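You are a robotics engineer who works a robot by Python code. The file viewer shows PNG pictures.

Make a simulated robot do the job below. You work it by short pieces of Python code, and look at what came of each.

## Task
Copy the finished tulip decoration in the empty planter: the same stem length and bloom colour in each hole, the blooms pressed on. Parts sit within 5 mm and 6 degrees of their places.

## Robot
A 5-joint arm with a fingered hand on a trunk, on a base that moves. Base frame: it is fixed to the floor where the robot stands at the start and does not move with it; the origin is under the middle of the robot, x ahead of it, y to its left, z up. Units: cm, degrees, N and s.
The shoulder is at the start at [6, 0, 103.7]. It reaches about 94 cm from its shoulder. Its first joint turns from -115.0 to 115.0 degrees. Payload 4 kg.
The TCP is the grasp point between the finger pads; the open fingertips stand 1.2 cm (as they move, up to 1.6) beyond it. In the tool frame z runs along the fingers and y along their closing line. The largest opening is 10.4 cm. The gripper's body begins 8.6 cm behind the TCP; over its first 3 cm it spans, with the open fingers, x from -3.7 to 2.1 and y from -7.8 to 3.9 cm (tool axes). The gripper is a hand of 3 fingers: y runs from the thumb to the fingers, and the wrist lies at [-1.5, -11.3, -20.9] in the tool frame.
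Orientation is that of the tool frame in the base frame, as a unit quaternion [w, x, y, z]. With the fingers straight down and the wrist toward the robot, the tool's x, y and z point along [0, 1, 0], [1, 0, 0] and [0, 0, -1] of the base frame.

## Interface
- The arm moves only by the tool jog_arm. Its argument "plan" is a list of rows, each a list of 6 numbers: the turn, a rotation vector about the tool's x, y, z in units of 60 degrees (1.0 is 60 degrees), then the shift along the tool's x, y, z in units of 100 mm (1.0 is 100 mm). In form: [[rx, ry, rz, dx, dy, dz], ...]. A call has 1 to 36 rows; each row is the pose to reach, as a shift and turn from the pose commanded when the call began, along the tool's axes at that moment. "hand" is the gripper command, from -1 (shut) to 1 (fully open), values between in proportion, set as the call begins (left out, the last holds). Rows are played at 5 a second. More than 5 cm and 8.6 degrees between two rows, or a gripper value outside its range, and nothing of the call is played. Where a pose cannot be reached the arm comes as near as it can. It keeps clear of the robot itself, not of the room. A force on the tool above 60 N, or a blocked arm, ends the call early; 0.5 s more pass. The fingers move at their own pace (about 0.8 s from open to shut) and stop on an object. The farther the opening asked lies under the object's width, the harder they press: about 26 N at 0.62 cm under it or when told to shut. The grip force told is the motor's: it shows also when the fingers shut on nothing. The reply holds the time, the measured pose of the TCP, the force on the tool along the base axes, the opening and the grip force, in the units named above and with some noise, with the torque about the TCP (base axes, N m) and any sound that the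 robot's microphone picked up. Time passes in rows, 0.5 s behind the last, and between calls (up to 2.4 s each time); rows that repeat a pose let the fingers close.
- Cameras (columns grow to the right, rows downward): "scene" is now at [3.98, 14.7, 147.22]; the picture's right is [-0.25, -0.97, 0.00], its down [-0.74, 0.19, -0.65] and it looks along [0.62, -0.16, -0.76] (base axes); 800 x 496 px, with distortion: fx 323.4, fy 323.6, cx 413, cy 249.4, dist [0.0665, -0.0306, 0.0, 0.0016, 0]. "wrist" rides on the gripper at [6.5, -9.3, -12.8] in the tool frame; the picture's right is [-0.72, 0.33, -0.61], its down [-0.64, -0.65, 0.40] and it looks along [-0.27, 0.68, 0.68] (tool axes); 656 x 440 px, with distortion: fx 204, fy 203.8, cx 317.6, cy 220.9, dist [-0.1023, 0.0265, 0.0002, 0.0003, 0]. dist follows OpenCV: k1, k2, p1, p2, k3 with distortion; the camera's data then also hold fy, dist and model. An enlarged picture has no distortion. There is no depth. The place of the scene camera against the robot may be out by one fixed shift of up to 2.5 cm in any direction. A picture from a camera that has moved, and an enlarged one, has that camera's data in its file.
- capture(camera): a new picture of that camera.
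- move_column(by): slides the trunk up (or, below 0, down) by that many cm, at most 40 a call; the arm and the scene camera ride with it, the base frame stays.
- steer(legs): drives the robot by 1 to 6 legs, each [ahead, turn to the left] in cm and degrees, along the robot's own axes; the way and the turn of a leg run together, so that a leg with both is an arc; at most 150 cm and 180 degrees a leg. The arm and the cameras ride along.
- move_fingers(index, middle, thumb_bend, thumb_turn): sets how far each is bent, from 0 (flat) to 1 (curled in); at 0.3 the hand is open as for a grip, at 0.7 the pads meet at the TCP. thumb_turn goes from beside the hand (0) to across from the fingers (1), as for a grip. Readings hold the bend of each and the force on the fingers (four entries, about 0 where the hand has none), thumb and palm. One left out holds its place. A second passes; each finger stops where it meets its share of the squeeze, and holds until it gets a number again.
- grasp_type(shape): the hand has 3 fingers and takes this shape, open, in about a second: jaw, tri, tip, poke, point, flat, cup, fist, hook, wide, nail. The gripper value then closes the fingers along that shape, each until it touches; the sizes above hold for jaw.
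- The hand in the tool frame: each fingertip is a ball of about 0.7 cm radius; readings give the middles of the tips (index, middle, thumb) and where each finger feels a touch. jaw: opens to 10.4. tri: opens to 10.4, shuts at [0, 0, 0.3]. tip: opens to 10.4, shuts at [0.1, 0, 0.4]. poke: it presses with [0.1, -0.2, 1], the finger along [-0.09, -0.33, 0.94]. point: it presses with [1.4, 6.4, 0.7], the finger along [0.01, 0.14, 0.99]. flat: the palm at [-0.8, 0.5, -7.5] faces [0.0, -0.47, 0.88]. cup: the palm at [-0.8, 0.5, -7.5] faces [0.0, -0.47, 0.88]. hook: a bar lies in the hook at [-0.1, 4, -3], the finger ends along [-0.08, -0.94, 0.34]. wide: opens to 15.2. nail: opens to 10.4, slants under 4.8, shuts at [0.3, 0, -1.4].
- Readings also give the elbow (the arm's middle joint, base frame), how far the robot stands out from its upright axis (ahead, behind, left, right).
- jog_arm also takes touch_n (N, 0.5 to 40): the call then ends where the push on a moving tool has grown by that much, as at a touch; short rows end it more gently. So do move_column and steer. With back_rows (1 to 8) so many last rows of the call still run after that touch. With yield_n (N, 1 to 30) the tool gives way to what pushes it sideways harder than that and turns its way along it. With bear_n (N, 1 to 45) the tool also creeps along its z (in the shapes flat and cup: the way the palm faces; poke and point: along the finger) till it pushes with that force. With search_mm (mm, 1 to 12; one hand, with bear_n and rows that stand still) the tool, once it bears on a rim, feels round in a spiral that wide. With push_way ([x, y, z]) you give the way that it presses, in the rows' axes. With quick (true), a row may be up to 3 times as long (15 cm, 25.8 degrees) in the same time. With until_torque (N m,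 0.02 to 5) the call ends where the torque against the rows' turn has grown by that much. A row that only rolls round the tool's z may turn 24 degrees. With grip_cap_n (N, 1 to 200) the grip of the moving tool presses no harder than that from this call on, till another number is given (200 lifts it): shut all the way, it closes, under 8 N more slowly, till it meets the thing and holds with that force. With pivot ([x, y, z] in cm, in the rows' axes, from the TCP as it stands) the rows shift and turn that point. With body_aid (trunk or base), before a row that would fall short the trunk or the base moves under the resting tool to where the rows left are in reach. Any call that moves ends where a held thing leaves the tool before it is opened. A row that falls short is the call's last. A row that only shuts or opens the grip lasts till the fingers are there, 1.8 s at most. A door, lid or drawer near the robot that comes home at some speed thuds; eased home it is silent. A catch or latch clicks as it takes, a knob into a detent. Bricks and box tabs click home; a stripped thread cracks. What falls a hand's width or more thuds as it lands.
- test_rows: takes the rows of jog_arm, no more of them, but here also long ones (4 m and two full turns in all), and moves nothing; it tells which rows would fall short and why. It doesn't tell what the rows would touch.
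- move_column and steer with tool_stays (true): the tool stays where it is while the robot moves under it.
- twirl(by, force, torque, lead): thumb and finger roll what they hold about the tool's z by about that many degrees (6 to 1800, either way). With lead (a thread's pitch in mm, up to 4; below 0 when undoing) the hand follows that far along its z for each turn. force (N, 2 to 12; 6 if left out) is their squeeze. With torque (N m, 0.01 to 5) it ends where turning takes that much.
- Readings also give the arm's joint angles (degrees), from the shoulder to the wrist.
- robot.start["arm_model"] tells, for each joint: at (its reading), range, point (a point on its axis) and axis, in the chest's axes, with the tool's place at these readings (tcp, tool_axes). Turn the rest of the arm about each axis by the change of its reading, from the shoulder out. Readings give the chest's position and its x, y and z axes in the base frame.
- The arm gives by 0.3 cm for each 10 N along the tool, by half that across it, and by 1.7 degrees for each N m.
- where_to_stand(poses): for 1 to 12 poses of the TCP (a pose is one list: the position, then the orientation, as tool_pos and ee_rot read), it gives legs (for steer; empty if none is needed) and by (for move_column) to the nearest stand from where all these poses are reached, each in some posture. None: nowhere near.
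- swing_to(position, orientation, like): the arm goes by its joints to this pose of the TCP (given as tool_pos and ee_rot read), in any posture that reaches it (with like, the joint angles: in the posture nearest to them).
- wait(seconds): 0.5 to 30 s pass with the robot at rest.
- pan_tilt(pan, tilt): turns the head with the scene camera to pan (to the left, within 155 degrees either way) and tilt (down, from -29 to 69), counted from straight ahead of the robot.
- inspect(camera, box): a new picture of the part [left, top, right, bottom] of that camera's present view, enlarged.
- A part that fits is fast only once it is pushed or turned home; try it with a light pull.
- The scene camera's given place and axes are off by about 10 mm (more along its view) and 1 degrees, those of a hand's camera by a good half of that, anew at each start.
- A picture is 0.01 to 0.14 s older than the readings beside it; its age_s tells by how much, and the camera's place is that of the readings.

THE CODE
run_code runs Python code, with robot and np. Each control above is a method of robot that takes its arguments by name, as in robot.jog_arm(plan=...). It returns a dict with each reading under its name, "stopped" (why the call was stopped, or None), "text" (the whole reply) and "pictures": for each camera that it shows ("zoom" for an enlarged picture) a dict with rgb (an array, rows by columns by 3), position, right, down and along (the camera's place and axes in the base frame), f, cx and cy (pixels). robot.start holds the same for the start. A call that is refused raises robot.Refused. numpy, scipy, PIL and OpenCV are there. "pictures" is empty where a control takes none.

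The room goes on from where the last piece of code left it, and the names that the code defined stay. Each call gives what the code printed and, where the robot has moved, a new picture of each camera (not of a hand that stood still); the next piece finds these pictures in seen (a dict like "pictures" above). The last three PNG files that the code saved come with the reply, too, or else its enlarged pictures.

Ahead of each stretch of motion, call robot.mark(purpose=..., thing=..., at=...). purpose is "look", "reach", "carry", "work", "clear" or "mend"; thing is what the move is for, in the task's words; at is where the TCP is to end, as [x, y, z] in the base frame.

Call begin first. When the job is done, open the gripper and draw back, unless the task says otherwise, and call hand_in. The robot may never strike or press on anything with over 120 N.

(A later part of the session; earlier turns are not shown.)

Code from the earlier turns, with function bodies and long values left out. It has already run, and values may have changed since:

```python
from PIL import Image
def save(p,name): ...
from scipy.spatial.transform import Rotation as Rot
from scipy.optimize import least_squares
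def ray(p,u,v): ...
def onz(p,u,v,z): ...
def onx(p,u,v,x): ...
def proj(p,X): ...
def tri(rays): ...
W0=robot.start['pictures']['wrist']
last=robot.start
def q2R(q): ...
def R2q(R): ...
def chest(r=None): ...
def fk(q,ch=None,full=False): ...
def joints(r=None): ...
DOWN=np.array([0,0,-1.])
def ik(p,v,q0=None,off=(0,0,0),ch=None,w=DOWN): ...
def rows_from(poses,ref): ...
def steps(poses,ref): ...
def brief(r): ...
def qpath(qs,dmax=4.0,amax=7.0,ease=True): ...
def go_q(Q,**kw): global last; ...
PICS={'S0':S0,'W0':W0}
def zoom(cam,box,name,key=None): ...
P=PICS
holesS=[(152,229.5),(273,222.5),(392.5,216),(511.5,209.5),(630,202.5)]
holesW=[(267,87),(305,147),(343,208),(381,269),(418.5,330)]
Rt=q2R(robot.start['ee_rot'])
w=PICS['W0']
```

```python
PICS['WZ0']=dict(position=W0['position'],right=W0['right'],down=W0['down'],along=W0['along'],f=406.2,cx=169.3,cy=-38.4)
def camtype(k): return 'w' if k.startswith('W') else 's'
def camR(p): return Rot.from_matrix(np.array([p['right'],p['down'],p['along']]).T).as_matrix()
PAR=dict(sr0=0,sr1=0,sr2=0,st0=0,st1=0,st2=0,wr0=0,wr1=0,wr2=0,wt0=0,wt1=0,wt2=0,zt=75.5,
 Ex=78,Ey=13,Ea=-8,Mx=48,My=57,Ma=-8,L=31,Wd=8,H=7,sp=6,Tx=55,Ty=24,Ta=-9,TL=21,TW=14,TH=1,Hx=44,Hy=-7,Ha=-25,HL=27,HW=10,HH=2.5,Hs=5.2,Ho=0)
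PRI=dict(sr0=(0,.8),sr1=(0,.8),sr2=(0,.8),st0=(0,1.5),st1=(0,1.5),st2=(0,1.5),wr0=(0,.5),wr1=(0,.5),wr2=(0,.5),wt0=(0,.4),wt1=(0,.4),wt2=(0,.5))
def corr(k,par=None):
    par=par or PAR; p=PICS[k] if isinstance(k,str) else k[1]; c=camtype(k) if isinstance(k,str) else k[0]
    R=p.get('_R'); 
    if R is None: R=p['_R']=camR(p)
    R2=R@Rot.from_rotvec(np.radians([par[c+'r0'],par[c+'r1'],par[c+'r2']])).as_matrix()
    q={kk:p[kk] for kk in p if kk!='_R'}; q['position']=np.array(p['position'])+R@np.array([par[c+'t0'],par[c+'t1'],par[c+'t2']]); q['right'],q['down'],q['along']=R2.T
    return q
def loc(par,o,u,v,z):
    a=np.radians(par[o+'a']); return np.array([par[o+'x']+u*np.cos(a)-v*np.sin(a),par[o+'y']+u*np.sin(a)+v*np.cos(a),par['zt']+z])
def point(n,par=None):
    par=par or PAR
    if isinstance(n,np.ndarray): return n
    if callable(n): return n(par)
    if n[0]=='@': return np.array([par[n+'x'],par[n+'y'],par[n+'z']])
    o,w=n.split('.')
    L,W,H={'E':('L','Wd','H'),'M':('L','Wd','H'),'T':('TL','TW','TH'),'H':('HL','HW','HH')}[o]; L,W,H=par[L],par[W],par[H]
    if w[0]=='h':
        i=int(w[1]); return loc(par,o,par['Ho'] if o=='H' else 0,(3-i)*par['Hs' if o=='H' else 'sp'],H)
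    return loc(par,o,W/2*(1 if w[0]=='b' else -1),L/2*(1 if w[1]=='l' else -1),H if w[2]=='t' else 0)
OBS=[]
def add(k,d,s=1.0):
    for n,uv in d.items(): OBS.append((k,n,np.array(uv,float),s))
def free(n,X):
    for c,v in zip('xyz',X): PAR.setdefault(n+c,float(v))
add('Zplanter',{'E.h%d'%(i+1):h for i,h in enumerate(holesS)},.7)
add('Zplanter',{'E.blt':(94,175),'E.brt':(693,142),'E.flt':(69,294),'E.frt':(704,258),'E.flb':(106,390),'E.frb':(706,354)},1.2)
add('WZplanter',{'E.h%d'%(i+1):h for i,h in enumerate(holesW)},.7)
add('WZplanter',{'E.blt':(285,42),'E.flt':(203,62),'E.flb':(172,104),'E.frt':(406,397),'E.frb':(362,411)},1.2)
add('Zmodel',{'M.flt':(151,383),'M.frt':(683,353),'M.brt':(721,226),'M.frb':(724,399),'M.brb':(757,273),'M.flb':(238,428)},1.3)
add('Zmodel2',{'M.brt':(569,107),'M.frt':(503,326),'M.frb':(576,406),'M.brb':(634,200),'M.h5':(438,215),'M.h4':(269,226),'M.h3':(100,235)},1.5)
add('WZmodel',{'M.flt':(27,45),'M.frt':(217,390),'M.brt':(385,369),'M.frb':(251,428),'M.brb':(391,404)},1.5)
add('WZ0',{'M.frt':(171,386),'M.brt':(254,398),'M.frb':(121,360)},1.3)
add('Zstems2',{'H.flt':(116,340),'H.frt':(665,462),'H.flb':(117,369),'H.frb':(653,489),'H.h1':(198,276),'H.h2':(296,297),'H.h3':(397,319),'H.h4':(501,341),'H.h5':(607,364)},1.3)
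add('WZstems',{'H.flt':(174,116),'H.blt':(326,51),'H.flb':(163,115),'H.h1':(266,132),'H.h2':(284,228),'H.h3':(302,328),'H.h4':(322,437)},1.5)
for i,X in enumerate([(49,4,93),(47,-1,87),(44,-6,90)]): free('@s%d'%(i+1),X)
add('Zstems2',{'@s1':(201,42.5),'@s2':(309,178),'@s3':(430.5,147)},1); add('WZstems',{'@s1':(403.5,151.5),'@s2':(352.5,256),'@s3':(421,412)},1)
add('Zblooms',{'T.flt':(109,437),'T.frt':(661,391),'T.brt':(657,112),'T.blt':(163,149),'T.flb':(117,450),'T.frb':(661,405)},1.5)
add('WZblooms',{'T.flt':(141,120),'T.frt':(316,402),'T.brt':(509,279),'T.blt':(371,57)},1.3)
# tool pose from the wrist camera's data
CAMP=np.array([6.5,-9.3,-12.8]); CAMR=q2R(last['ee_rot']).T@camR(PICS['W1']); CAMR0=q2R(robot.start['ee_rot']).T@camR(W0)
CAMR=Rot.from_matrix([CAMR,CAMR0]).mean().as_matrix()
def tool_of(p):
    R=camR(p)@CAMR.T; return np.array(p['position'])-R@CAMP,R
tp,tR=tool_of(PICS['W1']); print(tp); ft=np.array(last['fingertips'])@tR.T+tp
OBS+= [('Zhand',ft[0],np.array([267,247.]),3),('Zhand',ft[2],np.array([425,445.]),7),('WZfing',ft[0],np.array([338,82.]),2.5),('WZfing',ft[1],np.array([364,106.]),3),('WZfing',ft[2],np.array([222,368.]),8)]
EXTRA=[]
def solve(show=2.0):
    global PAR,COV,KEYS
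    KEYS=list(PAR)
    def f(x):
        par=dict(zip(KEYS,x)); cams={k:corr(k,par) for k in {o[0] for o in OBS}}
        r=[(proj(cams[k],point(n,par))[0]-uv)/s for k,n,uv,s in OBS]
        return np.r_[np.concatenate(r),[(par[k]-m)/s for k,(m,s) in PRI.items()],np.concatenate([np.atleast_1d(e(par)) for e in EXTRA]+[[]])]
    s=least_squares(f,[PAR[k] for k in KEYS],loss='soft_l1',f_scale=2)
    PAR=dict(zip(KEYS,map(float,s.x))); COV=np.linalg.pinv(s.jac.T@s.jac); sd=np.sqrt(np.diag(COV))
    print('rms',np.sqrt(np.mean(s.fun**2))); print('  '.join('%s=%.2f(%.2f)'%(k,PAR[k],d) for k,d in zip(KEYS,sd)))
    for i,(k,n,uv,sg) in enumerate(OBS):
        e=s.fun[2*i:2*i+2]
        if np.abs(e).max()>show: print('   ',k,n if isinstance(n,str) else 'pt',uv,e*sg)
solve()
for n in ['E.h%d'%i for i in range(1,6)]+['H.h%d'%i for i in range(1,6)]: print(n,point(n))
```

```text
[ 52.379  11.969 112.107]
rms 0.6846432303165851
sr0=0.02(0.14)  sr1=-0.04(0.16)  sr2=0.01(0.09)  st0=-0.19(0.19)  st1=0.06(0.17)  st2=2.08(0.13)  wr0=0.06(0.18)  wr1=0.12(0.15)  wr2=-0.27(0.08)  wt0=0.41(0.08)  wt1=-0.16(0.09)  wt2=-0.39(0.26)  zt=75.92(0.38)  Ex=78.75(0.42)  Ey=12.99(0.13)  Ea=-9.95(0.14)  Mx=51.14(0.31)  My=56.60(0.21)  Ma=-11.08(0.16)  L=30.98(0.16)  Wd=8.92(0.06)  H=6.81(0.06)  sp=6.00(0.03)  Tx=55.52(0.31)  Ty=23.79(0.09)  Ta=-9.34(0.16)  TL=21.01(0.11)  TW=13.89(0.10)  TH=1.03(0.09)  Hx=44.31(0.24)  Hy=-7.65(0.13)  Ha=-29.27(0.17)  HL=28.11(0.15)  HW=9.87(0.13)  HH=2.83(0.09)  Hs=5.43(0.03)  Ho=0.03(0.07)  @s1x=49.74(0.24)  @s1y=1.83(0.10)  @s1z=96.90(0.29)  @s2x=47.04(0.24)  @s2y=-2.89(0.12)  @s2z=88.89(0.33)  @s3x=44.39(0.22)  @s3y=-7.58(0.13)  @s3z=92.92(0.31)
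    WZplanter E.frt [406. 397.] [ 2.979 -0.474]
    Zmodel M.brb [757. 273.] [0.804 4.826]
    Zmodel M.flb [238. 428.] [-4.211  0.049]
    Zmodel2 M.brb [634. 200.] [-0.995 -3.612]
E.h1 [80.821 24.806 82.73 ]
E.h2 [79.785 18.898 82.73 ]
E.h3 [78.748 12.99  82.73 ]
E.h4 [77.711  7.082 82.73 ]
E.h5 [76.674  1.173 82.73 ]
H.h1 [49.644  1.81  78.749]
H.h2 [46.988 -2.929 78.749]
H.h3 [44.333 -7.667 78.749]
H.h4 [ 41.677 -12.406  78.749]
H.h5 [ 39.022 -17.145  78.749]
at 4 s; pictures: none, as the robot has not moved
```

```python
def vert_h(k,uv,B):
    o,d=ray(corr(k),*uv); X,e=tri([(o,d),(B,np.array([0,0,1.]))]); return X[2],e[0]*2
for i,(n,uv) in enumerate([('pink',(122,222)),('red',(127,127)),('white',(348,212)),('purple',(368,118)),('yellow',(530,157))]):
    print(n,vert_h('Zmodel',uv,point('M.h%d'%(i+1))))
for i,uv in enumerate([(201,42.5),(309,178),(430.5,147),(535,225),(697,137)]): print('stem',i+1,vert_h('Zstems2',uv,point('H.h%d'%(i+1))))
# leaf tips
for i,(a,b) in enumerate([((159,170),(241,186)),((264,191),(348,210)),((374,213),(459,232)),((484,236),(573,255)),((599,260),(690,278))]):
    c=corr('Zstems2');B=point('H.h%d'%(i+1))
    zs=np.arange(82,90,.05); e=[np.linalg.norm(((onz(c,*a,z)+onz(c,*b,z))/2-B)[:2]) for z in zs]; z=zs[np.argmin(e)]; d=onz(c,*a,z)-onz(c,*b,z)
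    print('leaves',i+1,round(z,2),round(min(e),2),np.linalg.norm(d),np.degrees(np.arctan2(d[1],d[0]))-90)
for i,(a,b) in [(4,((106,130),(234,123))),(5,((288,120),(416,114)))]:
    c=corr('Zmodel2');B=point('M.h%d'%i)
    zs=np.arange(82,95,.05); e=[np.linalg.norm(((onz(c,*a,z)+onz(c,*b,z))/2-B)[:2]) for z in zs]; z=zs[np.argmin(e)]; d=onz(c,*a,z)-onz(c,*b,z)
    print('model leaves',i,round(z,2),round(min(e),2),np.linalg.norm(d),np.degrees(np.arctan2(d[1],d[0]))-90)
for n,a,b in [('pink',(217,150),(363,88)),('yellow',(391,138),(415,167)),('purple',(563,125),(466,249)),('white',(187,316),(229,128)),('orange',(373,301),(289,221)),('red',(558,286),(348,317))]: print(n,*tri([ray(corr('Zblooms'),*a),ray(corr('WZblooms'),*b)]))
def dep(k,X): c=corr(k); return (X-c['position'])@c['along']/c['f']
print('cm/px stem',dep('Zstems2',point('@s1')),'hole',dep('Zplanter',point('E.h3')),'bloom',dep('Zblooms',np.array([59,23,79.])))
def crop(k,box,s,name):
    im=Image.fromarray(np.asarray(PICS[k]['rgb']).astype(np.uint8)).crop(box); im=im.resize((im.width*s,im.height*s),Image.BICUBIC); im.save(name)
crop('Zstems2',(140,20,380,320),3,'a.png'); crop('Zplanter',(370,195,540,235),6,'b.png')
zoom('scene',[40,245,173,330],'c.png','Zmodel3')
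```

```text
pink (np.float64(93.01143807304389), 0.08847513551033172)
red (np.float64(100.90764162479448), 0.3710189043453615)
white (np.float64(92.84411695599353), 0.08850380531266627)
purple (np.float64(100.95315715321297), 0.11457020027583878)
yellow (np.float64(97.03808725795186), 0.112776767285374)
stem 1 (np.float64(96.99451168694306), 0.04181821711769334)
stem 2 (np.float64(88.97589885598966), 0.029044880375558593)
stem 3 (np.float64(92.94578573655575), 0.10116329986521921)
stem 4 (np.float64(88.83721828084285), 0.07311845261906605)
stem 5 (np.float64(96.8668255426493), 0.14292340028293107)
leaves 1 87.25 0.01 4.1787752186103075 -28.719580024048504
leaves 2 87.2 0.07 4.217229850356774 -30.857117543848084
leaves 3 87.2 0.06 4.158160735101572 -30.696878015169368
leaves 4 87.2 0.1 4.2370473931669626 -30.001591183300164
leaves 5 87.2 0.08 4.218313943115539 -28.881381858154633
model leaves 4 89.6 0.06 4.201551410550277 -10.997742491178514
model leaves 5 89.55 0.06 4.250151771552348 -11.541069925911557
pink [60.613 30.019 80.277] [0.028782553651007965, 0.028782553651002383]
yellow [59.785 23.219 79.875] [0.014454892737511237, 0.014454892737506731]
purple [58.558 16.241 80.002] [0.02694019669181739, 0.02694019669182155]
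white [52.74  31.376 80.327] [0.020813800495017454, 0.020813800495014752]
orange [51.715 24.507 80.208] [0.002247008618945556, 0.002247008618945504]
red [50.493 17.52  80.354] [0.021825487907330184, 0.021825487907339115]
cm/px stem 0.04468858610966401 hole 0.05057251389634122 bloom 0.04120998384891484
c.png Zmodel3 (499, 800, 3) 1950.2 2198.9 25.8
at 4 s; pictures: a.png, b.png, c.png
```

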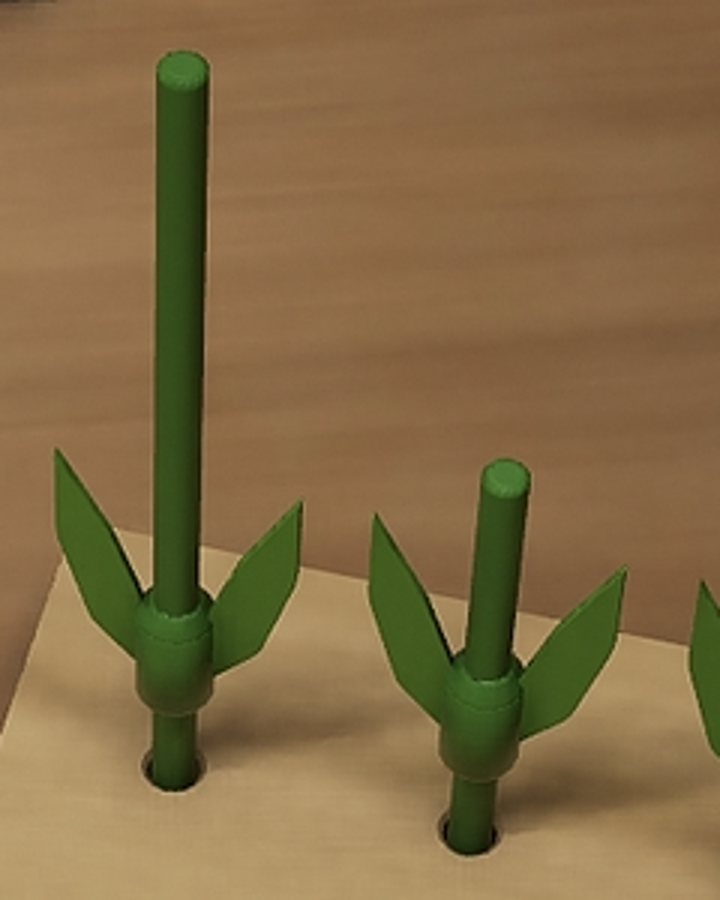

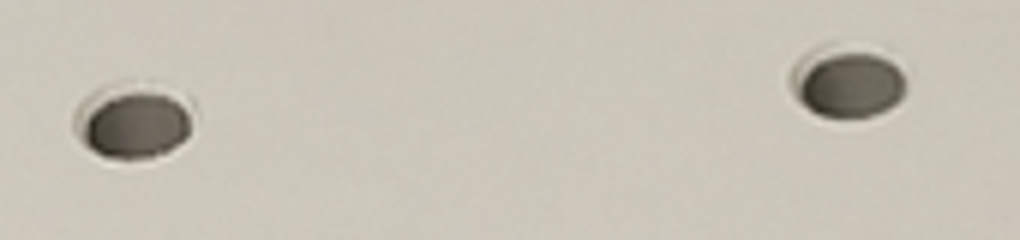

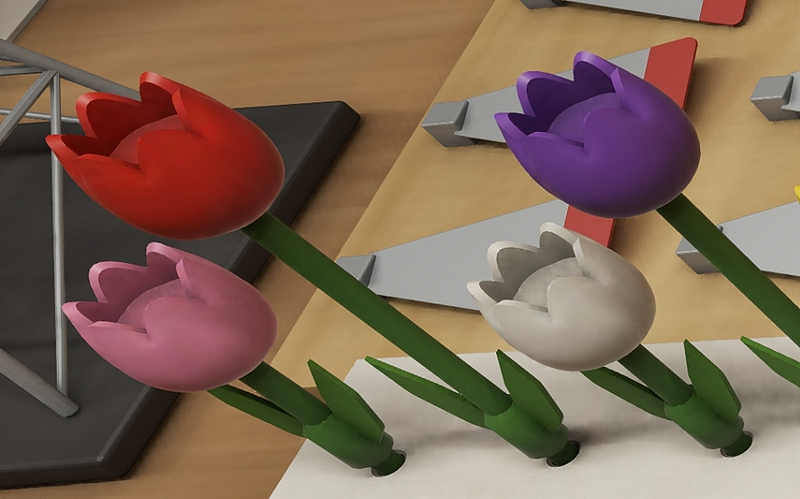

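```python
cp,cR=chest()
T={'s2':point('H.h2')+[0,0,9],'s4':point('H.h4')+[0,0,9],'s5up':point('H.h5')+[0,0,22],'red':np.array([50.5,17.5,79.5]),'pink':np.array([60.6,30,79.5]),
 'h1 lo':point('E.h1')+[0,0,11],'h1 hi':point('E.h1')+[0,0,18],'h2 hi':point('E.h2')+[0,0,23],'h3 lo':point('E.h3')+[0,0,7],'h5':point('E.h5')+[0,0,7]}
for dz in [0,8,14,20]:
    print('dz',dz)
    for n,p in T.items():
        ch=(cp+[0,0,dz],cR); q,e=ik(p,[0,0,1],[0,40,80,20,0],ch=ch); print('   ',n,p,q,round(e,2),fk(q,ch,True)[2][2])
```

```text
dz 0
    s2 [46.988 -2.929 87.749] [  6.086   7.357 141.057  -5.42   -0.009] 0.0 [ 13.91   -0.93  136.926]
    s4 [ 41.677 -12.406  87.749] [ 21.316   2.838 146.998  -6.842  -0.006] 0.0 [ 10.946  -2.045 137.458]
    s5up [ 39.022 -17.145 100.749] [ 29.597 -16.679 138.733  20.939  -0.004] 0.0 [  0.546   2.965 137.33 ]
    red [50.5 17.5 79.5] [-19.69   28.608 128.874 -14.484  -0.013] 0.0 [ 24.291   6.505 131.752]
    pink [60.6 30.  79.5] [-27.406  43.408  98.053   1.538  -0.014] 0.0 [ 29.016  11.91  125.835]
    h1 lo [80.821 24.806 93.73 ] [-17.268  63.021  34.854  45.123  -0.013] 0.0 [ 36.4     9.408 115.814]
    h1 hi [ 80.821  24.806 100.73 ] [-17.267  68.883  12.296  61.717   0.005] 0.09 [ 37.418   9.725 112.488]
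    h2 hi [ 79.785  18.898 105.73 ] [-13.261  54.541  31.354  57.102  -0.012] 0.0 [ 34.917   6.765 120.391]
    h3 lo [78.748 12.99  89.73 ] [-8.99  51.366 63.226 28.405 -0.012] 0.0 [ 34.39    4.434 122.017]
    h5 [76.674  1.173 89.73 ] [ 0.22  45.307 74.353 23.336 -0.01 ] 0.0 [ 32.655  -0.177 124.958]
dz 8
    s2 [46.988 -2.929 87.749] [  6.087  22.38  141.504 -20.889  -0.009] 0.0 [ 22.188  -1.812 141.705]
    s4 [ 41.677 -12.406  87.749] [ 21.301  19.885 147.    -23.653  -0.048] 0.23 [ 19.932  -5.546 142.389]
    s5up [ 39.022 -17.145 100.749] [ 29.598  -6.783 145.565   4.211  -0.004] 0.0 [  5.644   0.069 145.889]
    red [50.5 17.5 79.5] [-19.688  42.26  125.828 -25.091  -0.013] 0.0 [ 29.994   8.547 134.351]
    pink [60.6 30.  79.5] [-27.405  53.63   95.281  -5.912  -0.014] 0.0 [ 32.128  13.525 128.864]
    h1 lo [80.821 24.806 93.73 ] [-17.267  66.644  40.88   35.473  -0.013] 0.0 [ 37.068   9.616 121.771]
    h1 hi [ 80.821  24.806 100.73 ] [-17.267  63.213  36.098  43.687  -0.013] 0.0 [ 36.439   9.42  123.707]
    h2 hi [ 79.785  18.898 105.73 ] [-13.26   52.983  47.115  42.899  -0.012] 0.0 [ 34.466   6.658 129.196]
    h3 lo [78.748 12.99  89.73 ] [-8.989 57.941 64.62  20.435 -0.012] 0.0 [ 36.269   4.731 126.593]
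    h5 [76.674  1.173 89.73 ] [ 0.221 52.357 75.584 15.054 -0.01 ] 0.0 [ 35.056  -0.186 129.514]
dz 14
    s2 [46.988 -2.929 87.749] [  6.088  34.637 139.323 -30.965  -0.009] 0.0 [ 28.14   -2.446 143.545]
    s4 [ 41.677 -12.406  87.749] [ 21.317  33.392 145.103 -35.501  -0.006] 0.0 [ 26.209  -7.999 144.024]
    s5up [ 39.022 -17.145 100.749] [ 29.558   4.551 147.     -7.883  -0.128] 0.59 [ 11.486  -3.243 151.281]
    red [50.5 17.5 79.5] [-19.687  52.725 121.484 -31.211  -0.013] 0.0 [ 33.459   9.787 135.328]
    pink [60.6 30.  79.5] [-27.404  61.993  91.184 -10.178  -0.014] 0.0 [ 34.059  14.526 130.385]
    h1 lo [80.821 24.806 93.73 ] [-17.266  71.757  40.823  30.417  -0.013] 0.0 [ 37.796   9.842 124.823]
    h1 hi [ 80.821  24.806 100.73 ] [-17.267  65.971  40.543  36.484  -0.013] 0.0 [ 36.953   9.58  128.154]
    h2 hi [ 79.785  18.898 105.73 ] [-13.26   55.279  52.63   35.088  -0.012] 0.0 [ 35.124   6.813 134.006]
    h3 lo [78.748 12.99  89.73 ] [-8.989 64.16  63.144 15.692 -0.012] 0.0 [ 37.678   4.955 129.176]
    h5 [76.674  1.173 89.73 ] [ 0.222 58.782 74.281  9.933 -0.01 ] 0.0 [ 36.861  -0.192 132.14 ]
dz 20
    s2 [46.988 -2.929 87.749] [  6.089  46.824 135.161 -38.99   -0.009] 0.0 [ 33.054  -2.97  144.242]
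    s4 [ 41.677 -12.406  87.749] [ 21.318  46.656 140.613 -44.275  -0.006] 0.0 [ 31.284  -9.979 144.322]
    s5up [ 39.022 -17.145 100.749] [ 29.545  17.548 147.    -20.715  -0.155] 0.79 [ 17.904  -6.878 154.978]
    red [50.5 17.5 79.5] [-19.686  63.077 115.504 -35.583  -0.013] 0.0 [ 35.984  10.691 135.782]
    pink [60.6 30.  79.5] [-27.403  70.867  85.264 -13.132  -0.014] 0.0 [ 35.452  15.249 131.342]
    h1 lo [80.821 24.806 93.73 ] [-17.265  78.766  36.979  27.252  -0.013] 0.0 [ 38.382  10.025 126.694]
    h1 hi [ 80.821  24.806 100.73 ] [-17.266  70.78   41.078  31.139  -0.013] 0.0 [ 37.677   9.805 131.391]
    h2 hi [ 79.785  18.898 105.73 ] [-13.259  59.24   55.142  28.615  -0.012] 0.0 [ 36.147   7.054 137.893]
    h3 lo [78.748 12.99  89.73 ] [-8.988 71.445 59.364 12.188 -0.012] 0.0 [ 38.853   5.141 131.004]
    h5 [76.674  1.173 89.73 ] [ 0.223 66.089 71.     5.906 -0.01 ] 0.0 [ 38.44   -0.198 134.086]
at 4 s; pictures: none, as the robot has not moved
```

```python
from scipy.interpolate import CubicSpline, PchipInterpolator
PAIRS=[(robot.start,W0),(last,PICS['W1'])]
def wcap():
    return robot.capture(camera='wrist')['pictures']['wrist']
def meas():
    return tool_of(wcap())
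def handval(w): return float(np.clip(-1+2*w/10.4,-1,1))
Z=np.array([0,0,1.])
def path(wps,v=Z,off=(0,0,0),dmax=4.0,amax=7.0,blend=2.5,ease=(True,True),start=None,vs=None):
    """rows (poses) that take tool point off through the waypoints, corners rounded, tool vector v kept down"""
    p0,R0_=start or meas(); off=np.array(off,float)
    W=np.array([p0+R0_@off]+[np.array(w,float) for w in wps])
    V=np.array([R0_.T@DOWN]+[np.array(x,float)/np.linalg.norm(x) for x in (vs or [v]*len(wps))])
    A=np.c_[W,V*25]
    pts=[A[0]]
    for i in range(1,len(A)-1):
        a,b,c=A[i-1],A[i],A[i+1]; la,lc=np.linalg.norm(a-b),np.linalg.norm(c-b)
        bl=blend[i-1] if np.ndim(blend) else blend
        pa=b+(a-b)/la*min(bl,la*.5); pc=b+(c-b)/lc*min(bl,lc*.5)
        pts+=[(1-t)**2*pa+2*t*(1-t)*b+t*t*pc for t in np.linspace(0,1,7)]
    pts.append(A[-1]); pts=np.array(pts)
    s=np.r_[0,np.cumsum(np.linalg.norm(np.diff(pts,axis=0),axis=1)+1e-9)]
    ss=np.linspace(0,s[-1],max(8,int(s[-1]/1.0))); D=np.array([np.interp(ss,s,pts[:,i]) for i in range(6)]).T
    q=joints();Pz=[];worst=0
    for d in D:
        q,e=ik(d[:3],d[3:],q,off);Pz.append(fk(q));worst=max(worst,e)
    st=steps(Pz[1:],Pz[0]); c=np.r_[0,np.cumsum(np.maximum(st[:,0]/dmax,st[:,1]/amax)+1e-9)]
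    w=[];tot=c[-1]
    head=[.4,.75] if ease[0] else []; tail=[.7,.35] if ease[1] else []
    if tot<sum(head)+sum(tail)-.8: w=[1]*max(1,int(np.ceil(tot*1.5)))
    else: w=head+[1]*max(0,int(np.ceil(tot-sum(head)-sum(tail))))+tail
    t=np.cumsum(w)/np.sum(w)*tot; s2=np.interp(t,c,ss)
    out=[];q=joints();Q=[]
    for x in s2:
        d=np.array([np.interp(x,s,pts[:,i]) for i in range(6)]); q,e=ik(d[:3],d[3:],q,off); out.append(fk(q));Q.append(q)
    if worst>.05: print('IK worst',worst)
    path.Q=np.array(Q); path.ref=(p0,R0_)
    return out
def run(poses,ref=None,**kw):
    global last
    ref=ref or path.ref
    r=robot.jog_arm(plan=rows_from(poses,ref),**kw); last=r; brief(r)
    w=wcap(); PAIRS.append((r,w)); p,R=tool_of(w); print('  meas',p,'miss',p-poses[-1][0],'rot miss',np.degrees(Rot.from_matrix(R@poses[-1][1].T).as_rotvec()))
    return r
OFFS=np.array([-0.22,0.14,0])
s2=point('H.h2')
ps=path([[48.5,1.5,104],[s2[0],s2[1],98.5]],off=OFFS,blend=5)
for (p,R),q in zip(ps,path.Q): print(p,q)
robot.mark(purpose='reach',thing='short stem',at=[float(s2[0]),float(s2[1]),87.9])
r=run(ps,hand=handval(3.2))
print(r['fingertips'],r['bend'])
```

```text
[ 51.982  10.961 111.31 ] [-11.666  -4.914 110.015  37.923  -0.437]
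[ 51.24    9.071 109.816] [ -9.553  -6.361 113.923  35.456  -0.35 ]
[ 50.251   6.552 107.822] [ -6.578  -7.958 118.791  32.178  -0.234]
[ 49.276   4.05  105.801] [ -3.447  -9.11  123.291  28.822  -0.122]
[ 48.377   1.662 103.614] [ -0.3    -9.565 127.466  25.096  -0.042]
[ 47.599  -0.534 101.193] [  2.715  -9.105 131.293  20.807  -0.01 ]
[47.114 -1.975 99.398] [  4.747  -8.241 133.73   17.506  -0.01 ]
[46.871 -2.696 98.5  ] [  5.778  -7.69  134.868  15.817  -0.009]
t 6.0 stopped None | pos [46.7, -2.46, 98.39] F [0.3, 0.4, 0.6] M [0.03, -0.02, 0.01] w 3.15 gf 0.1 q [  5.7  -8.1 135.6  15.4   0.4] ff [0.1, 0.1, 0.1, 0.1, 0.0, 0.0]
  meas [46.626 -2.635 98.327] miss [-0.245  0.061 -0.173] rot miss [ 0.214 -0.096 -0.275]
[[0.56, 2.24, 0.46], [-1.08, 2.27, 0.48], [0.03, -2.35, 0.26]] [0.58, 0.58, 0.58, 1.0]
at 6 s; pictures: scene, wrist
```

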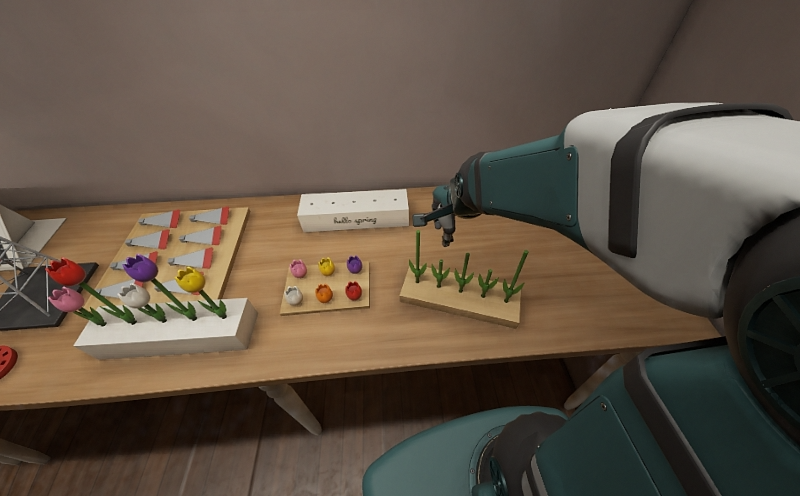

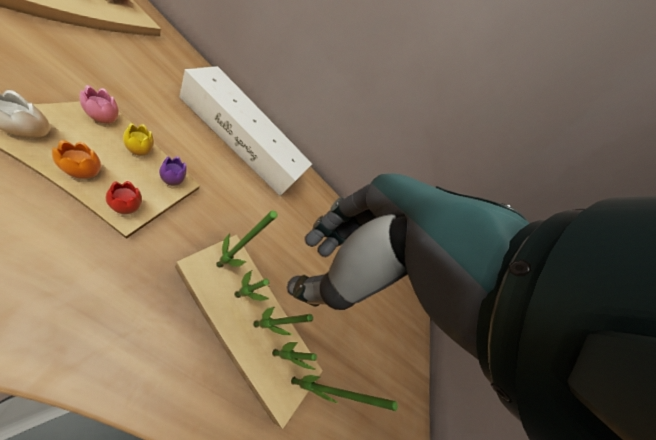

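```python
PICS['W2']=seen['wrist'];PICS['S2']=seen['scene']
print(tool_of(seen['wrist'])[0],meas()[0])
from PIL import ImageDraw
def overlay(k,names,name,s=1):
    im=Image.fromarray(np.asarray(PICS[k]['rgb']).astype(np.uint8)); im=im.resize((im.width*s,im.height*s),Image.BICUBIC); d=ImageDraw.Draw(im); c=corr(k)
    for n in names:
        u,v=(proj(c,point(n))[0]+.5)*s-.5
        if -50<u<im.width+50 and -50<v<im.height+50:
            d.ellipse([u-1.5,v-1.5,u+1.5,v+1.5],fill=(255,0,255)); print(k,n if isinstance(n,str) else np.round(n,2),np.round(proj(c,point(n))[0],1))
    im.save(name)
zoom('wrist',[170,195,350,325],'a.png','WZ2a')
zoom('wrist',[240,295,410,435],'b.png','WZ2b')
zoom('wrist',[165,55,335,205],'c.png','WZ2c')
```

```text
[46.626 -2.635 98.327] [46.626 -2.635 98.327]
a.png WZ2a (444, 656, 3) 648.8 527.7 86.9
b.png WZ2b (444, 656, 3) 560.3 305.6 -206.6
c.png WZ2c (444, 656, 3) 540.4 526.6 486.0
at 6 s; pictures: a.png, b.png, c.png
```

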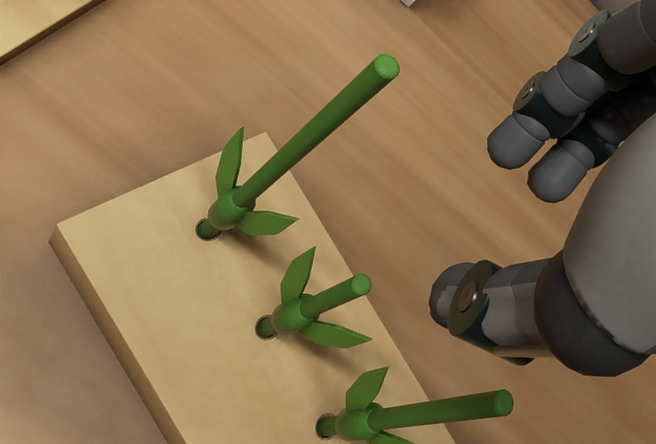

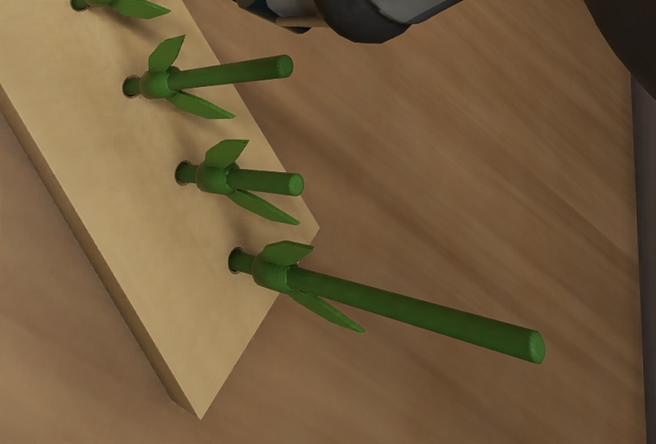

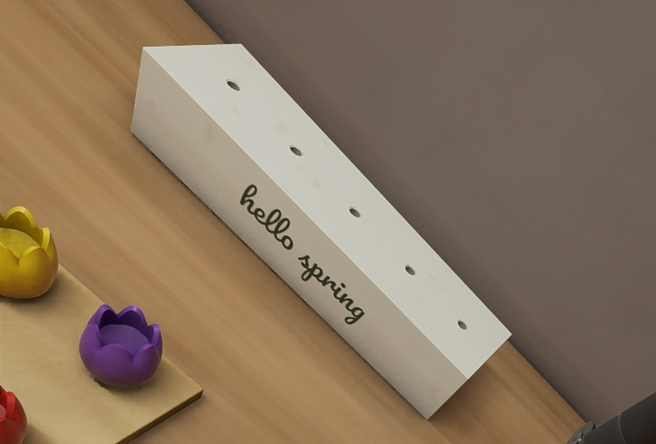

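```python
zoom('wrist',[0,75,215,245],'a.png','WZ2d')
zoom('scene',[385,190,518,275],'b.png','Z2hand')
zoom('wrist',[255,195,365,315],'c.png','WZ2f')
```

```text
a.png WZ2d (444, 656, 3) 479.8 856.6 381.7
b.png Z2hand (499, 800, 3) 1903.8 175.6 348.4
c.png WZ2f (444, 656, 3) 733.8 356.6 94.4
at 6 s; pictures: a.png, b.png, c.png
```

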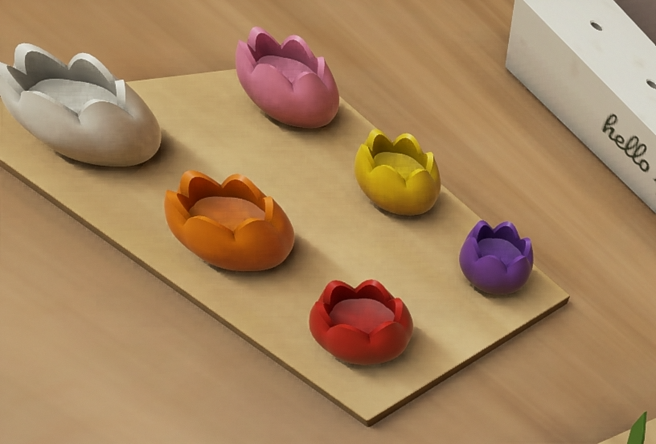

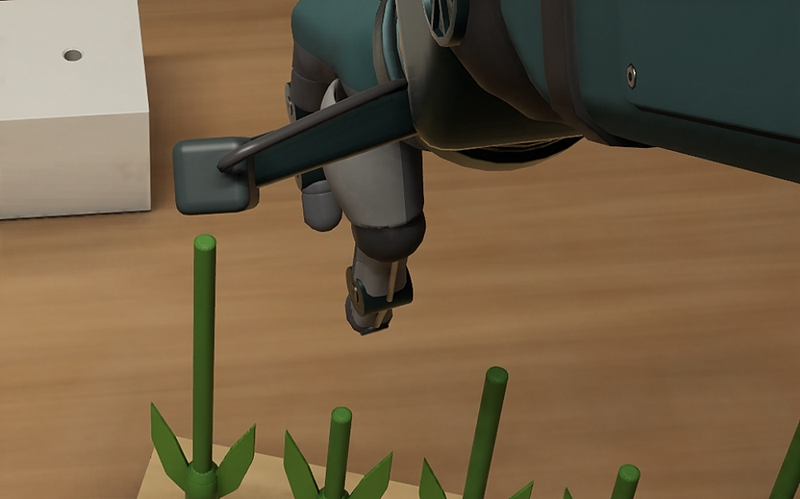

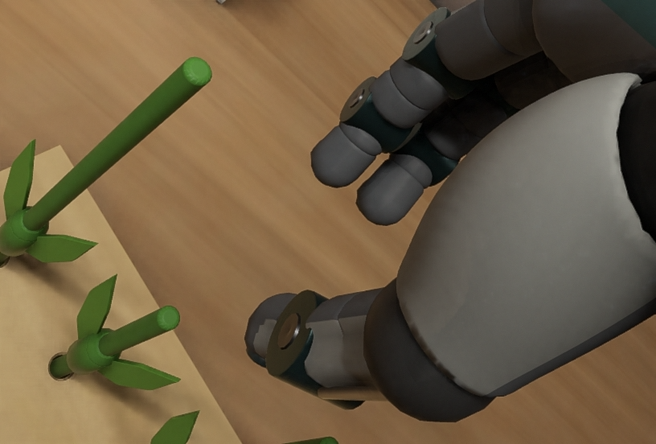

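```python
free('@s4',point('H.h4')+[0,0,10.2]);free('@s5',point('H.h5')+[0,0,18.2])
add('Zstems2',{'@s4':(535,225),'@s5':(697,137)},1)
add('WZ2a',{'@s1':(386.5,66.5),'@s2':(362,284),'@s3':(503,403)},1.2)
add('WZ2a',{'H.h1':(208,229),'H.h2':(267,327),'H.h3':(328,427),'H.flt':(57,224),'H.blt':(265,131),'H.flb':(49,241)},1.5)
add('WZ2b',{'@s3':(285,66),'@s4':(296,184.5),'@s5':(536.5,347)},1.2)
add('WZ2b',{'H.h3':(132,87),'H.h4':(186,173),'H.h5':(239,260),'H.frt':(201,420),'H.brt':(320,229)},1.5)
add('WZ2c',{'E.h1':(233,85.5),'E.h2':(296,150.5),'E.h3':(355,212),'E.h4':(410,270),'E.h5':(462.5,324.5)},.8)
add('WZ2c',{'E.flt':(143,47),'E.blt':(241,44),'E.flb':(131,132),'E.brt':(511,335),'E.frt':(467,379),'E.frb':(429,420),'T.brt':(202,389)},1.2)
add('WZ2d',{'T.frt':(368,421),'T.brt':(569,296)},1.5)
tp,tR=tool_of(PICS['W2']); ft=np.array(last['fingertips'])@tR.T+tp
OBS+=[('Z2hand',ft[0],np.array([322.5,212.]),2),('Z2hand',ft[2],np.array([369,311.]),5),('WZ2f',ft[0],np.array([336,161.]),2.5),('WZ2f',ft[1],np.array([382,199.]),2.5),('WZ2f',ft[2],np.array([283,329.]),8)]
add('Z2hand',{'@s1':(204.5,241),'@s2':(341.5,413),'@s3':(497,373),'@s4':(629,471),'E.h5':(72,55.5),'E.frt':(148,113),'E.frb':(151,209)},1.2)
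solve()
for n in ['E.h%d'%i for i in range(1,6)]+['H.h%d'%i for i in range(1,6)]: print(n,point(n))
print(np.array([q2R(r['ee_rot']).T@(w['position']-r['tool_pos']) for r,w in PAIRS]))
```

```text
rms 0.6739425920786433
sr0=0.03(0.09)  sr1=0.08(0.13)  sr2=0.17(0.06)  st0=-0.25(0.15)  st1=0.19(0.11)  st2=2.10(0.10)  wr0=-0.21(0.09)  wr1=0.10(0.10)  wr2=-0.22(0.05)  wt0=0.41(0.05)  wt1=-0.21(0.04)  wt2=-0.38(0.14)  zt=75.98(0.19)  Ex=78.54(0.18)  Ey=12.82(0.10)  Ea=-10.16(0.10)  Mx=51.14(0.17)  My=56.44(0.09)  Ma=-11.30(0.14)  L=30.92(0.07)  Wd=8.90(0.04)  H=6.76(0.04)  sp=5.99(0.02)  Tx=55.37(0.14)  Ty=23.69(0.06)  Ta=-9.52(0.13)  TL=20.94(0.06)  TW=13.84(0.06)  TH=1.05(0.08)  Hx=44.07(0.10)  Hy=-7.65(0.09)  Ha=-29.55(0.12)  HL=28.07(0.09)  HW=9.87(0.06)  HH=2.83(0.08)  Hs=5.43(0.02)  Ho=0.04(0.04)  @s1x=49.66(0.11)  @s1y=1.74(0.07)  @s1z=96.76(0.15)  @s2x=46.89(0.11)  @s2y=-2.95(0.08)  @s2z=88.84(0.17)  @s3x=44.22(0.10)  @s3y=-7.64(0.09)  @s3z=92.87(0.15)  @s4x=41.49(0.10)  @s4y=-12.33(0.10)  @s4z=88.89(0.17)  @s5x=38.85(0.09)  @s5y=-16.98(0.11)  @s5z=96.93(0.13)
    WZplanter E.frt [406. 397.] [2.922 0.087]
    Zmodel M.brb [757. 273.] [0.811 4.655]
    Zmodel M.flb [238. 428.] [-4.407 -0.143]
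    Zmodel2 M.brb [634. 200.] [-0.983 -3.908]
E.h1 [80.657 24.609 82.741]
E.h2 [79.601 18.716 82.741]
E.h3 [78.545 12.823 82.741]
E.h4 [77.488  6.929 82.741]
E.h5 [76.432  1.036 82.741]
H.h1 [49.47   1.779 78.808]
H.h2 [46.791 -2.946 78.808]
H.h3 [44.113 -7.67  78.808]
H.h4 [ 41.435 -12.395  78.808]
H.h5 [ 38.757 -17.12   78.808]
[[  6.596  -9.526 -12.684]
 [  6.327  -9.256 -12.816]
 [  6.349  -9.335 -12.737]]
at 6 s; pictures: none, as the robot has not moved
```

```python
s=point('@s2')
ps=path([[s[0]-.02,s[1],87.9]],off=OFFS,dmax=3.0)
for (p,R),q in zip(ps,path.Q): print(p,q)
r=run(ps)
zoom('wrist',[255,195,365,315],'a.png','WZ3f')
tp,tR=meas(); print('stem top in tool',tR.T@(s-tp))
overlay('WZ3f',['@s2','H.h2','@s1','H.h1']+list(np.array(last['fingertips'])@tR.T+tp),'a.png',2)
zoom('scene',[385,215,518,300],'b.png','Z3hand')
```

```text
[46.638 -2.642 97.334] [  5.763  -6.828 136.289  13.478   0.323]
[46.661 -2.657 95.472] [  5.774  -4.589 137.681   9.861   0.257]
[46.691 -2.676 92.989] [  5.79   -1.246 139.258   4.958   0.169]
[46.721 -2.696 90.507] [  5.806   2.492 140.5    -0.004   0.081]
[46.742 -2.709 88.769] [  5.817   5.327 141.161  -3.488   0.02 ]
[46.752 -2.716 87.9  ] [  5.822   6.809 141.425  -5.228  -0.011]
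t 7.7 stopped None | pos [46.64, -2.5, 87.87] F [-0.1, 1.0, 0.2] M [0.02, -0.01, -0.04] w 3.16 gf 0.0 q [  5.7   6.5 141.9  -5.5   0.3] ff [0.1, 0.1, 0.0, 0.0, 0.1, 0.1]
  meas [46.587 -2.581 87.866] miss [-0.165  0.135 -0.034] rot miss [ 0.165 -0.046 -0.136]
a.png WZ3f (444, 656, 3) 733.8 356.6 94.4
stem top in tool [-0.332  0.339 -0.977]
WZ3f @s2 [372.5 226.3]
WZ3f H.h2 [175.6 316.3]
WZ3f H.h1 [ 88.2 172.3]
WZ3f [48.87 -2.25 87.41] [335.8 163.9]
WZ3f [48.73 -3.89 87.38] [380.8 201.7]
WZ3f [44.25 -2.31 87.6 ] [285.  329.6]
b.png Z3hand (499, 800, 3) 1903.8 175.6 202.1
at 8 s; pictures: scene, wrist, a.png, b.png
```

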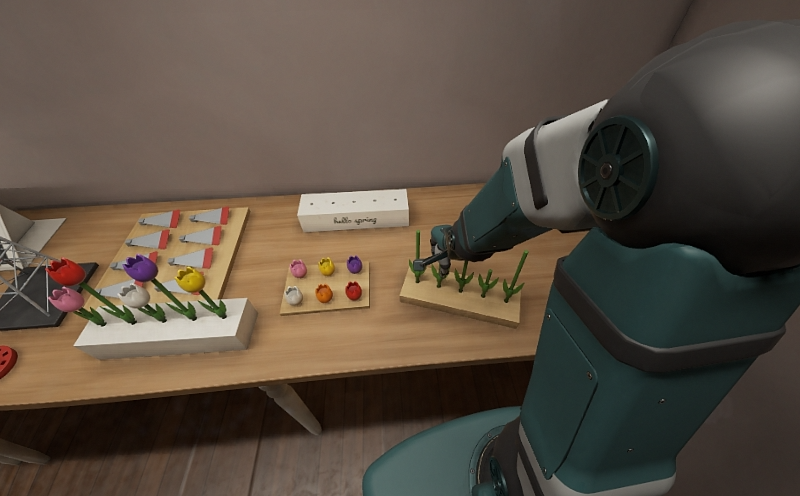

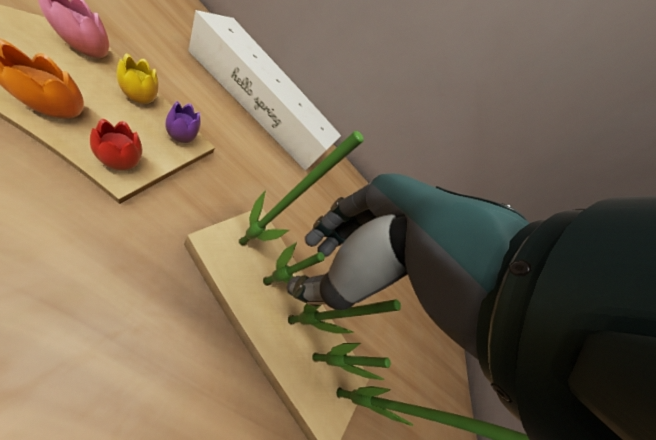

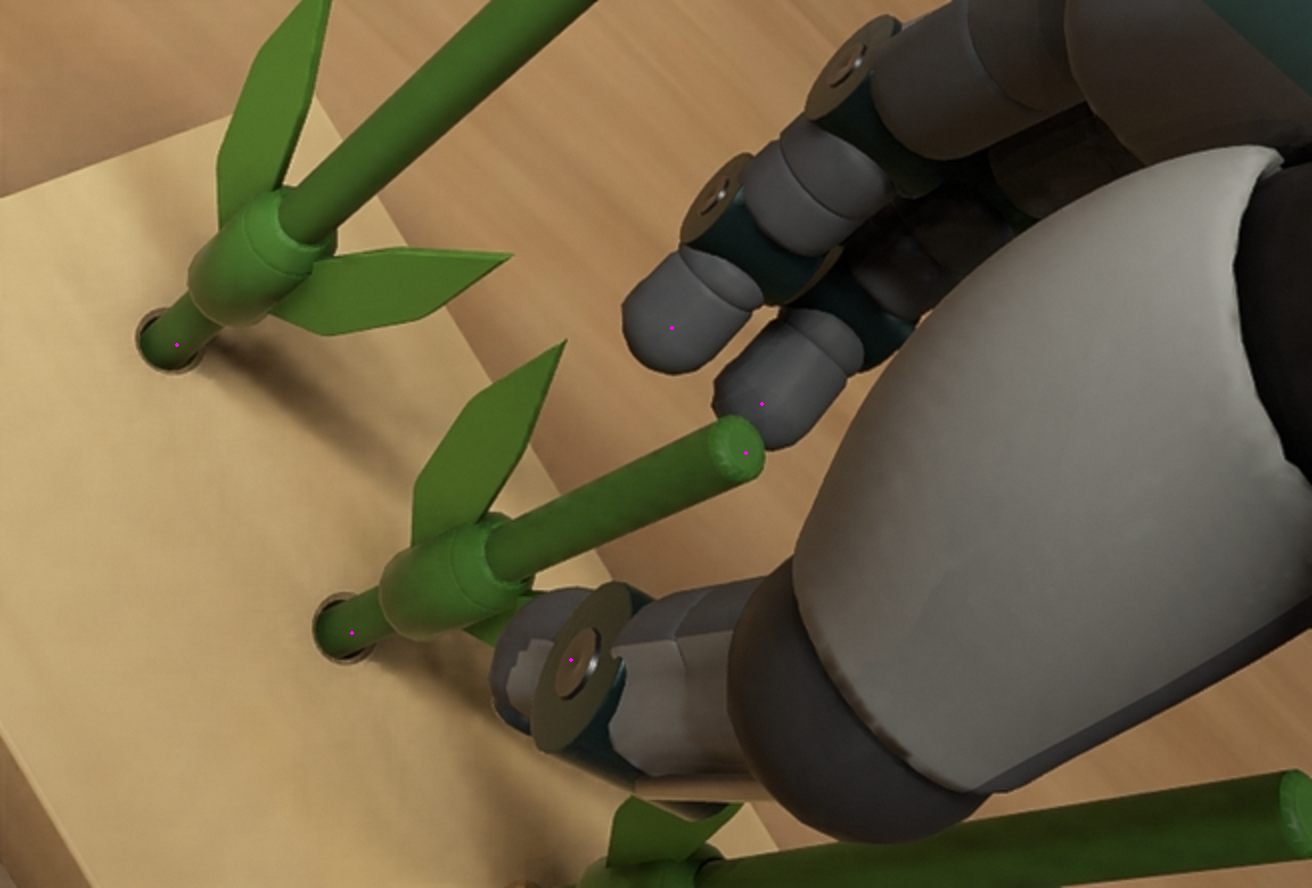

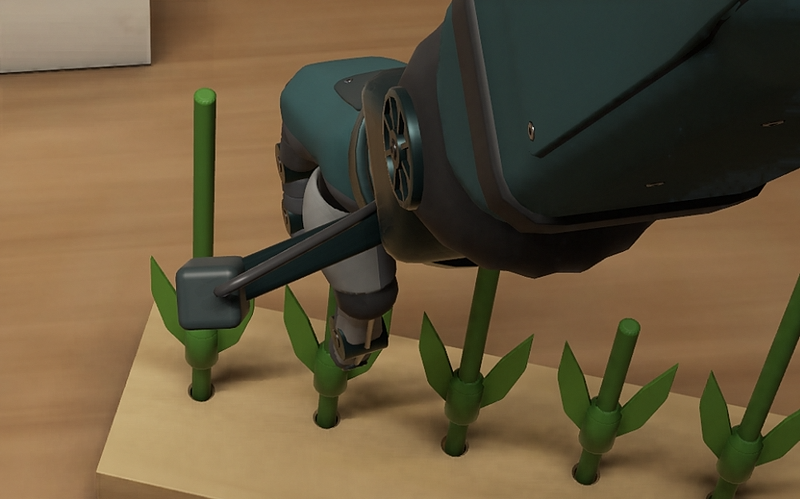

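```python
PICS['W3']=seen['wrist']
add('WZ3f',{'@s2':(368.7,223.7)},1.2); add('WZ3f',{'H.h2':(173,313.5),'H.h1':(85.5,170.3)},1.5)
solve(3)
for r_,w in PAIRS: print(tool_of(w)[0],np.array(r_['tool_pos']),fk(joints(r_),chest(r_))[0],r_['chest position'],np.degrees(Rot.from_matrix(tool_of(w)[1]@q2R(r_['ee_rot']).T).as_rotvec()),np.degrees(Rot.from_matrix(tool_of(w)[1]@fk(joints(r_),chest(r_))[1].T).as_rotvec()))
tp,tR=meas(); st=tR.T@(point('@s2')-tp); print(st)
d=(st-OFFS)[:2]/10
row=[0,0,0,float(d[0]),float(d[1]),0]
r=robot.jog_arm(plan=[row]*4,hand=-1); last=r; brief(r); print(r['text']); PAIRS.append((r,wcap())); print(meas()[0])
zoom('wrist',[255,195,365,315],'a.png','WZ4f')
```

```text
rms 0.6958805536148314
sr0=0.05(0.08)  sr1=-0.01(0.12)  sr2=0.15(0.06)  st0=-0.15(0.14)  st1=0.23(0.11)  st2=2.06(0.10)  wr0=-0.10(0.08)  wr1=0.03(0.10)  wr2=-0.21(0.05)  wt0=0.43(0.05)  wt1=-0.17(0.04)  wt2=-0.37(0.13)  zt=75.95(0.18)  Ex=78.59(0.18)  Ey=12.89(0.10)  Ea=-10.15(0.10)  Mx=51.11(0.16)  My=56.54(0.08)  Ma=-11.21(0.14)  L=30.97(0.07)  Wd=8.91(0.04)  H=6.77(0.04)  sp=5.99(0.02)  Tx=55.39(0.14)  Ty=23.75(0.06)  Ta=-9.45(0.13)  TL=20.97(0.06)  TW=13.86(0.06)  TH=1.04(0.08)  Hx=44.12(0.09)  Hy=-7.64(0.08)  Ha=-29.48(0.11)  HL=28.10(0.08)  HW=9.89(0.06)  HH=2.78(0.08)  Hs=5.45(0.02)  Ho=0.04(0.04)  @s1x=49.71(0.11)  @s1y=1.73(0.06)  @s1z=96.70(0.14)  @s2x=46.96(0.10)  @s2y=-2.95(0.07)  @s2z=88.73(0.14)  @s3x=44.26(0.09)  @s3y=-7.67(0.08)  @s3z=92.80(0.14)  @s4x=41.52(0.09)  @s4y=-12.33(0.10)  @s4z=88.86(0.16)  @s5x=38.88(0.08)  @s5y=-17.01(0.10)  @s5z=96.89(0.13)
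    Zmodel M.brb [757. 273.] [0.855 4.691]
    Zmodel M.flb [238. 428.] [-4.133  0.07 ]
[ 26.955  58.556 101.854] [ 27.12  58.72 101.96] [ 26.997  58.563 101.933] [-0.11, -0.04, 103.74] [ 0.09   0.    -0.053] [ 0.047 -0.071  0.017]
[ 52.379  11.969 112.107] [ 52.31  12.13 112.1 ] [ 52.148  11.968 112.069] [-0.1, -0.05, 103.74] [-0.051  0.075  0.053] [-0.136  0.099 -0.08 ]
[46.626 -2.635 98.327] [46.7  -2.46 98.39] [46.555 -2.585 98.357] [-0.12, -0.05, 103.74] [-0.101  0.083 -0.039] [-0.022  0.035 -0.026]
[46.587 -2.581 87.866] [46.64 -2.5  87.87] [46.545 -2.588 87.904] [-0.12, -0.05, 103.74] [-0.15   0.132  0.057] [-0.01   0.079 -0.01 ]
[-0.323  0.406 -0.869]
t 8.9 stopped None | pos [47.03, -2.62, 87.92] F [-0.6, 0.2, 0.9] M [0.02, 0.0, 0.0] w 0.05 gf 0.1 q [  5.8   6.9 141.2  -5.1   0.3] ff [0.3, 0.4, 0.0, 0.0, 0.6, 0.0]
clock: 8.9
tool_pos: [47.03, -2.62, 87.92]
ee_rot: [-0.001, 0.743, 0.669, 0.003]
ft_force: [-0.6, 0.2, 0.9]
mean force: [-0.07, -0.1, 0.03]
moment: [0.02, 0.0, 0.0]
grip_width: 0.05
grip_force: 0.1
shape: jaw
bend: [0.69, 0.69, 0.69, 1.0]
finger forces: [0.3, 0.4, 0.0, 0.0, 0.6, 0.0]
fingertips: [[0.54, 0.73, 0.5], [-1.12, 0.76, 0.45], [0.05, -0.88, 0.38]]
touch: [[0.09, 0.45, 0.34], [-0.59, 0.43, 0.42], [-0.1, -0.13, 0.37]]
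joint angles: [5.8, 6.9, 0.0, 141.2, 0.0, -5.1, 0.3]
elbow: [14.01, -1.08, 137.11]
joints allow a turn about the tool's z of: [0.0, 0.0]
trunk travel left (down, up): [-55.0, 44.0]
robot x, y, heading: [-0.33, -0.09, 0.1]
stands out: [51.8, 28.6, 32.6, 32.6]
chest position: [-0.11, -0.05, 103.74]
chest axes: [[1.0, 0.0, 0.0], [0.0, 1.0, -0.0001], [0.0, 0.0001, 1.0]]
head pan, tilt: [-14.7, 49.7]
[47.012 -2.719 88.002]
a.png WZ4f (444, 656, 3) 733.8 356.6 94.4
at 9 s; pictures: scene, wrist, a.png
```

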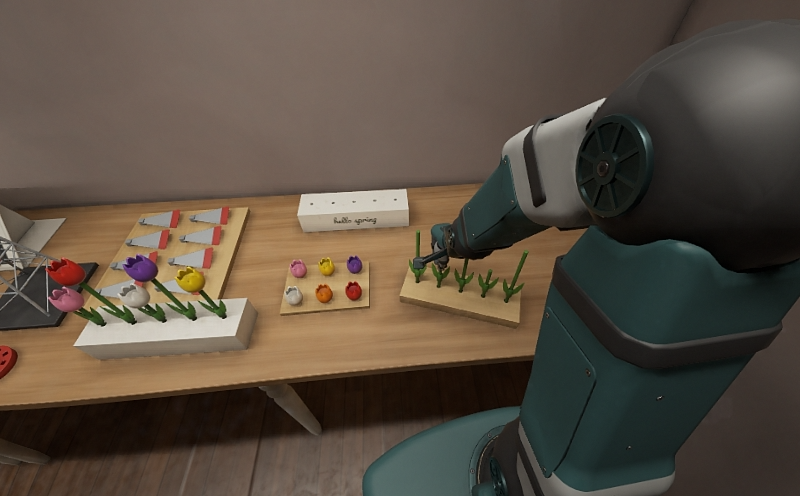

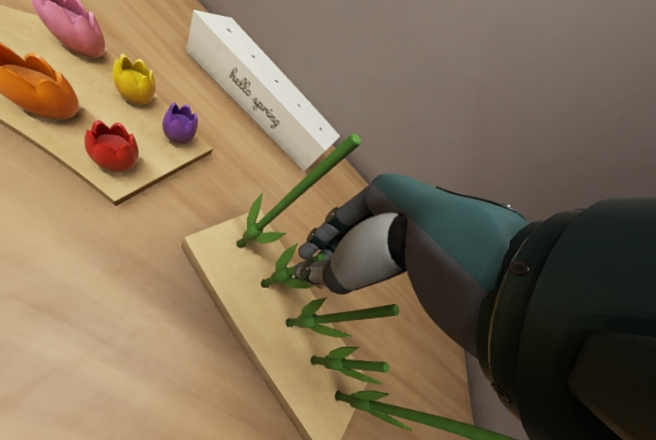

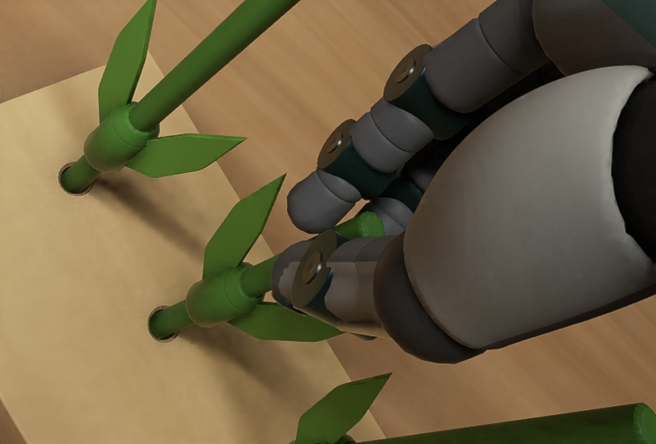

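```python
r=robot.move_fingers(index=0.72,middle=0.72,thumb_bend=0.72); last=r; brief(r); print(r['bend'],r['fingertips'],r.get('touch'))
print(meas()[0])
zoom('wrist',[255,195,365,315],'a.png','WZ5f')
```

```text
t 10.5 stopped None | pos [47.0, -2.66, 87.96] F [-0.6, 0.1, 0.2] M [0.0, 0.03, 0.01] w 0.24 gf 4.0 q [  5.9   6.8 141.2  -5.1   0.2] ff [1.8, 3.3, 0.0, 0.0, 2.9, 0.0]
[0.62, 0.73, 0.74, 1.0] [[0.64, 1.59, 0.5], [-0.97, 0.21, -0.21], [0.18, -0.01, -0.02]] [[0.15, 1.21, 0.5], [-0.51, 0.79, -0.38], [-0.19, 0.36, -0.02]]
[46.98  -2.759 88.037]
a.png WZ5f (444, 656, 3) 733.8 356.6 94.4
at 11 s; pictures: scene, wrist, a.png
```

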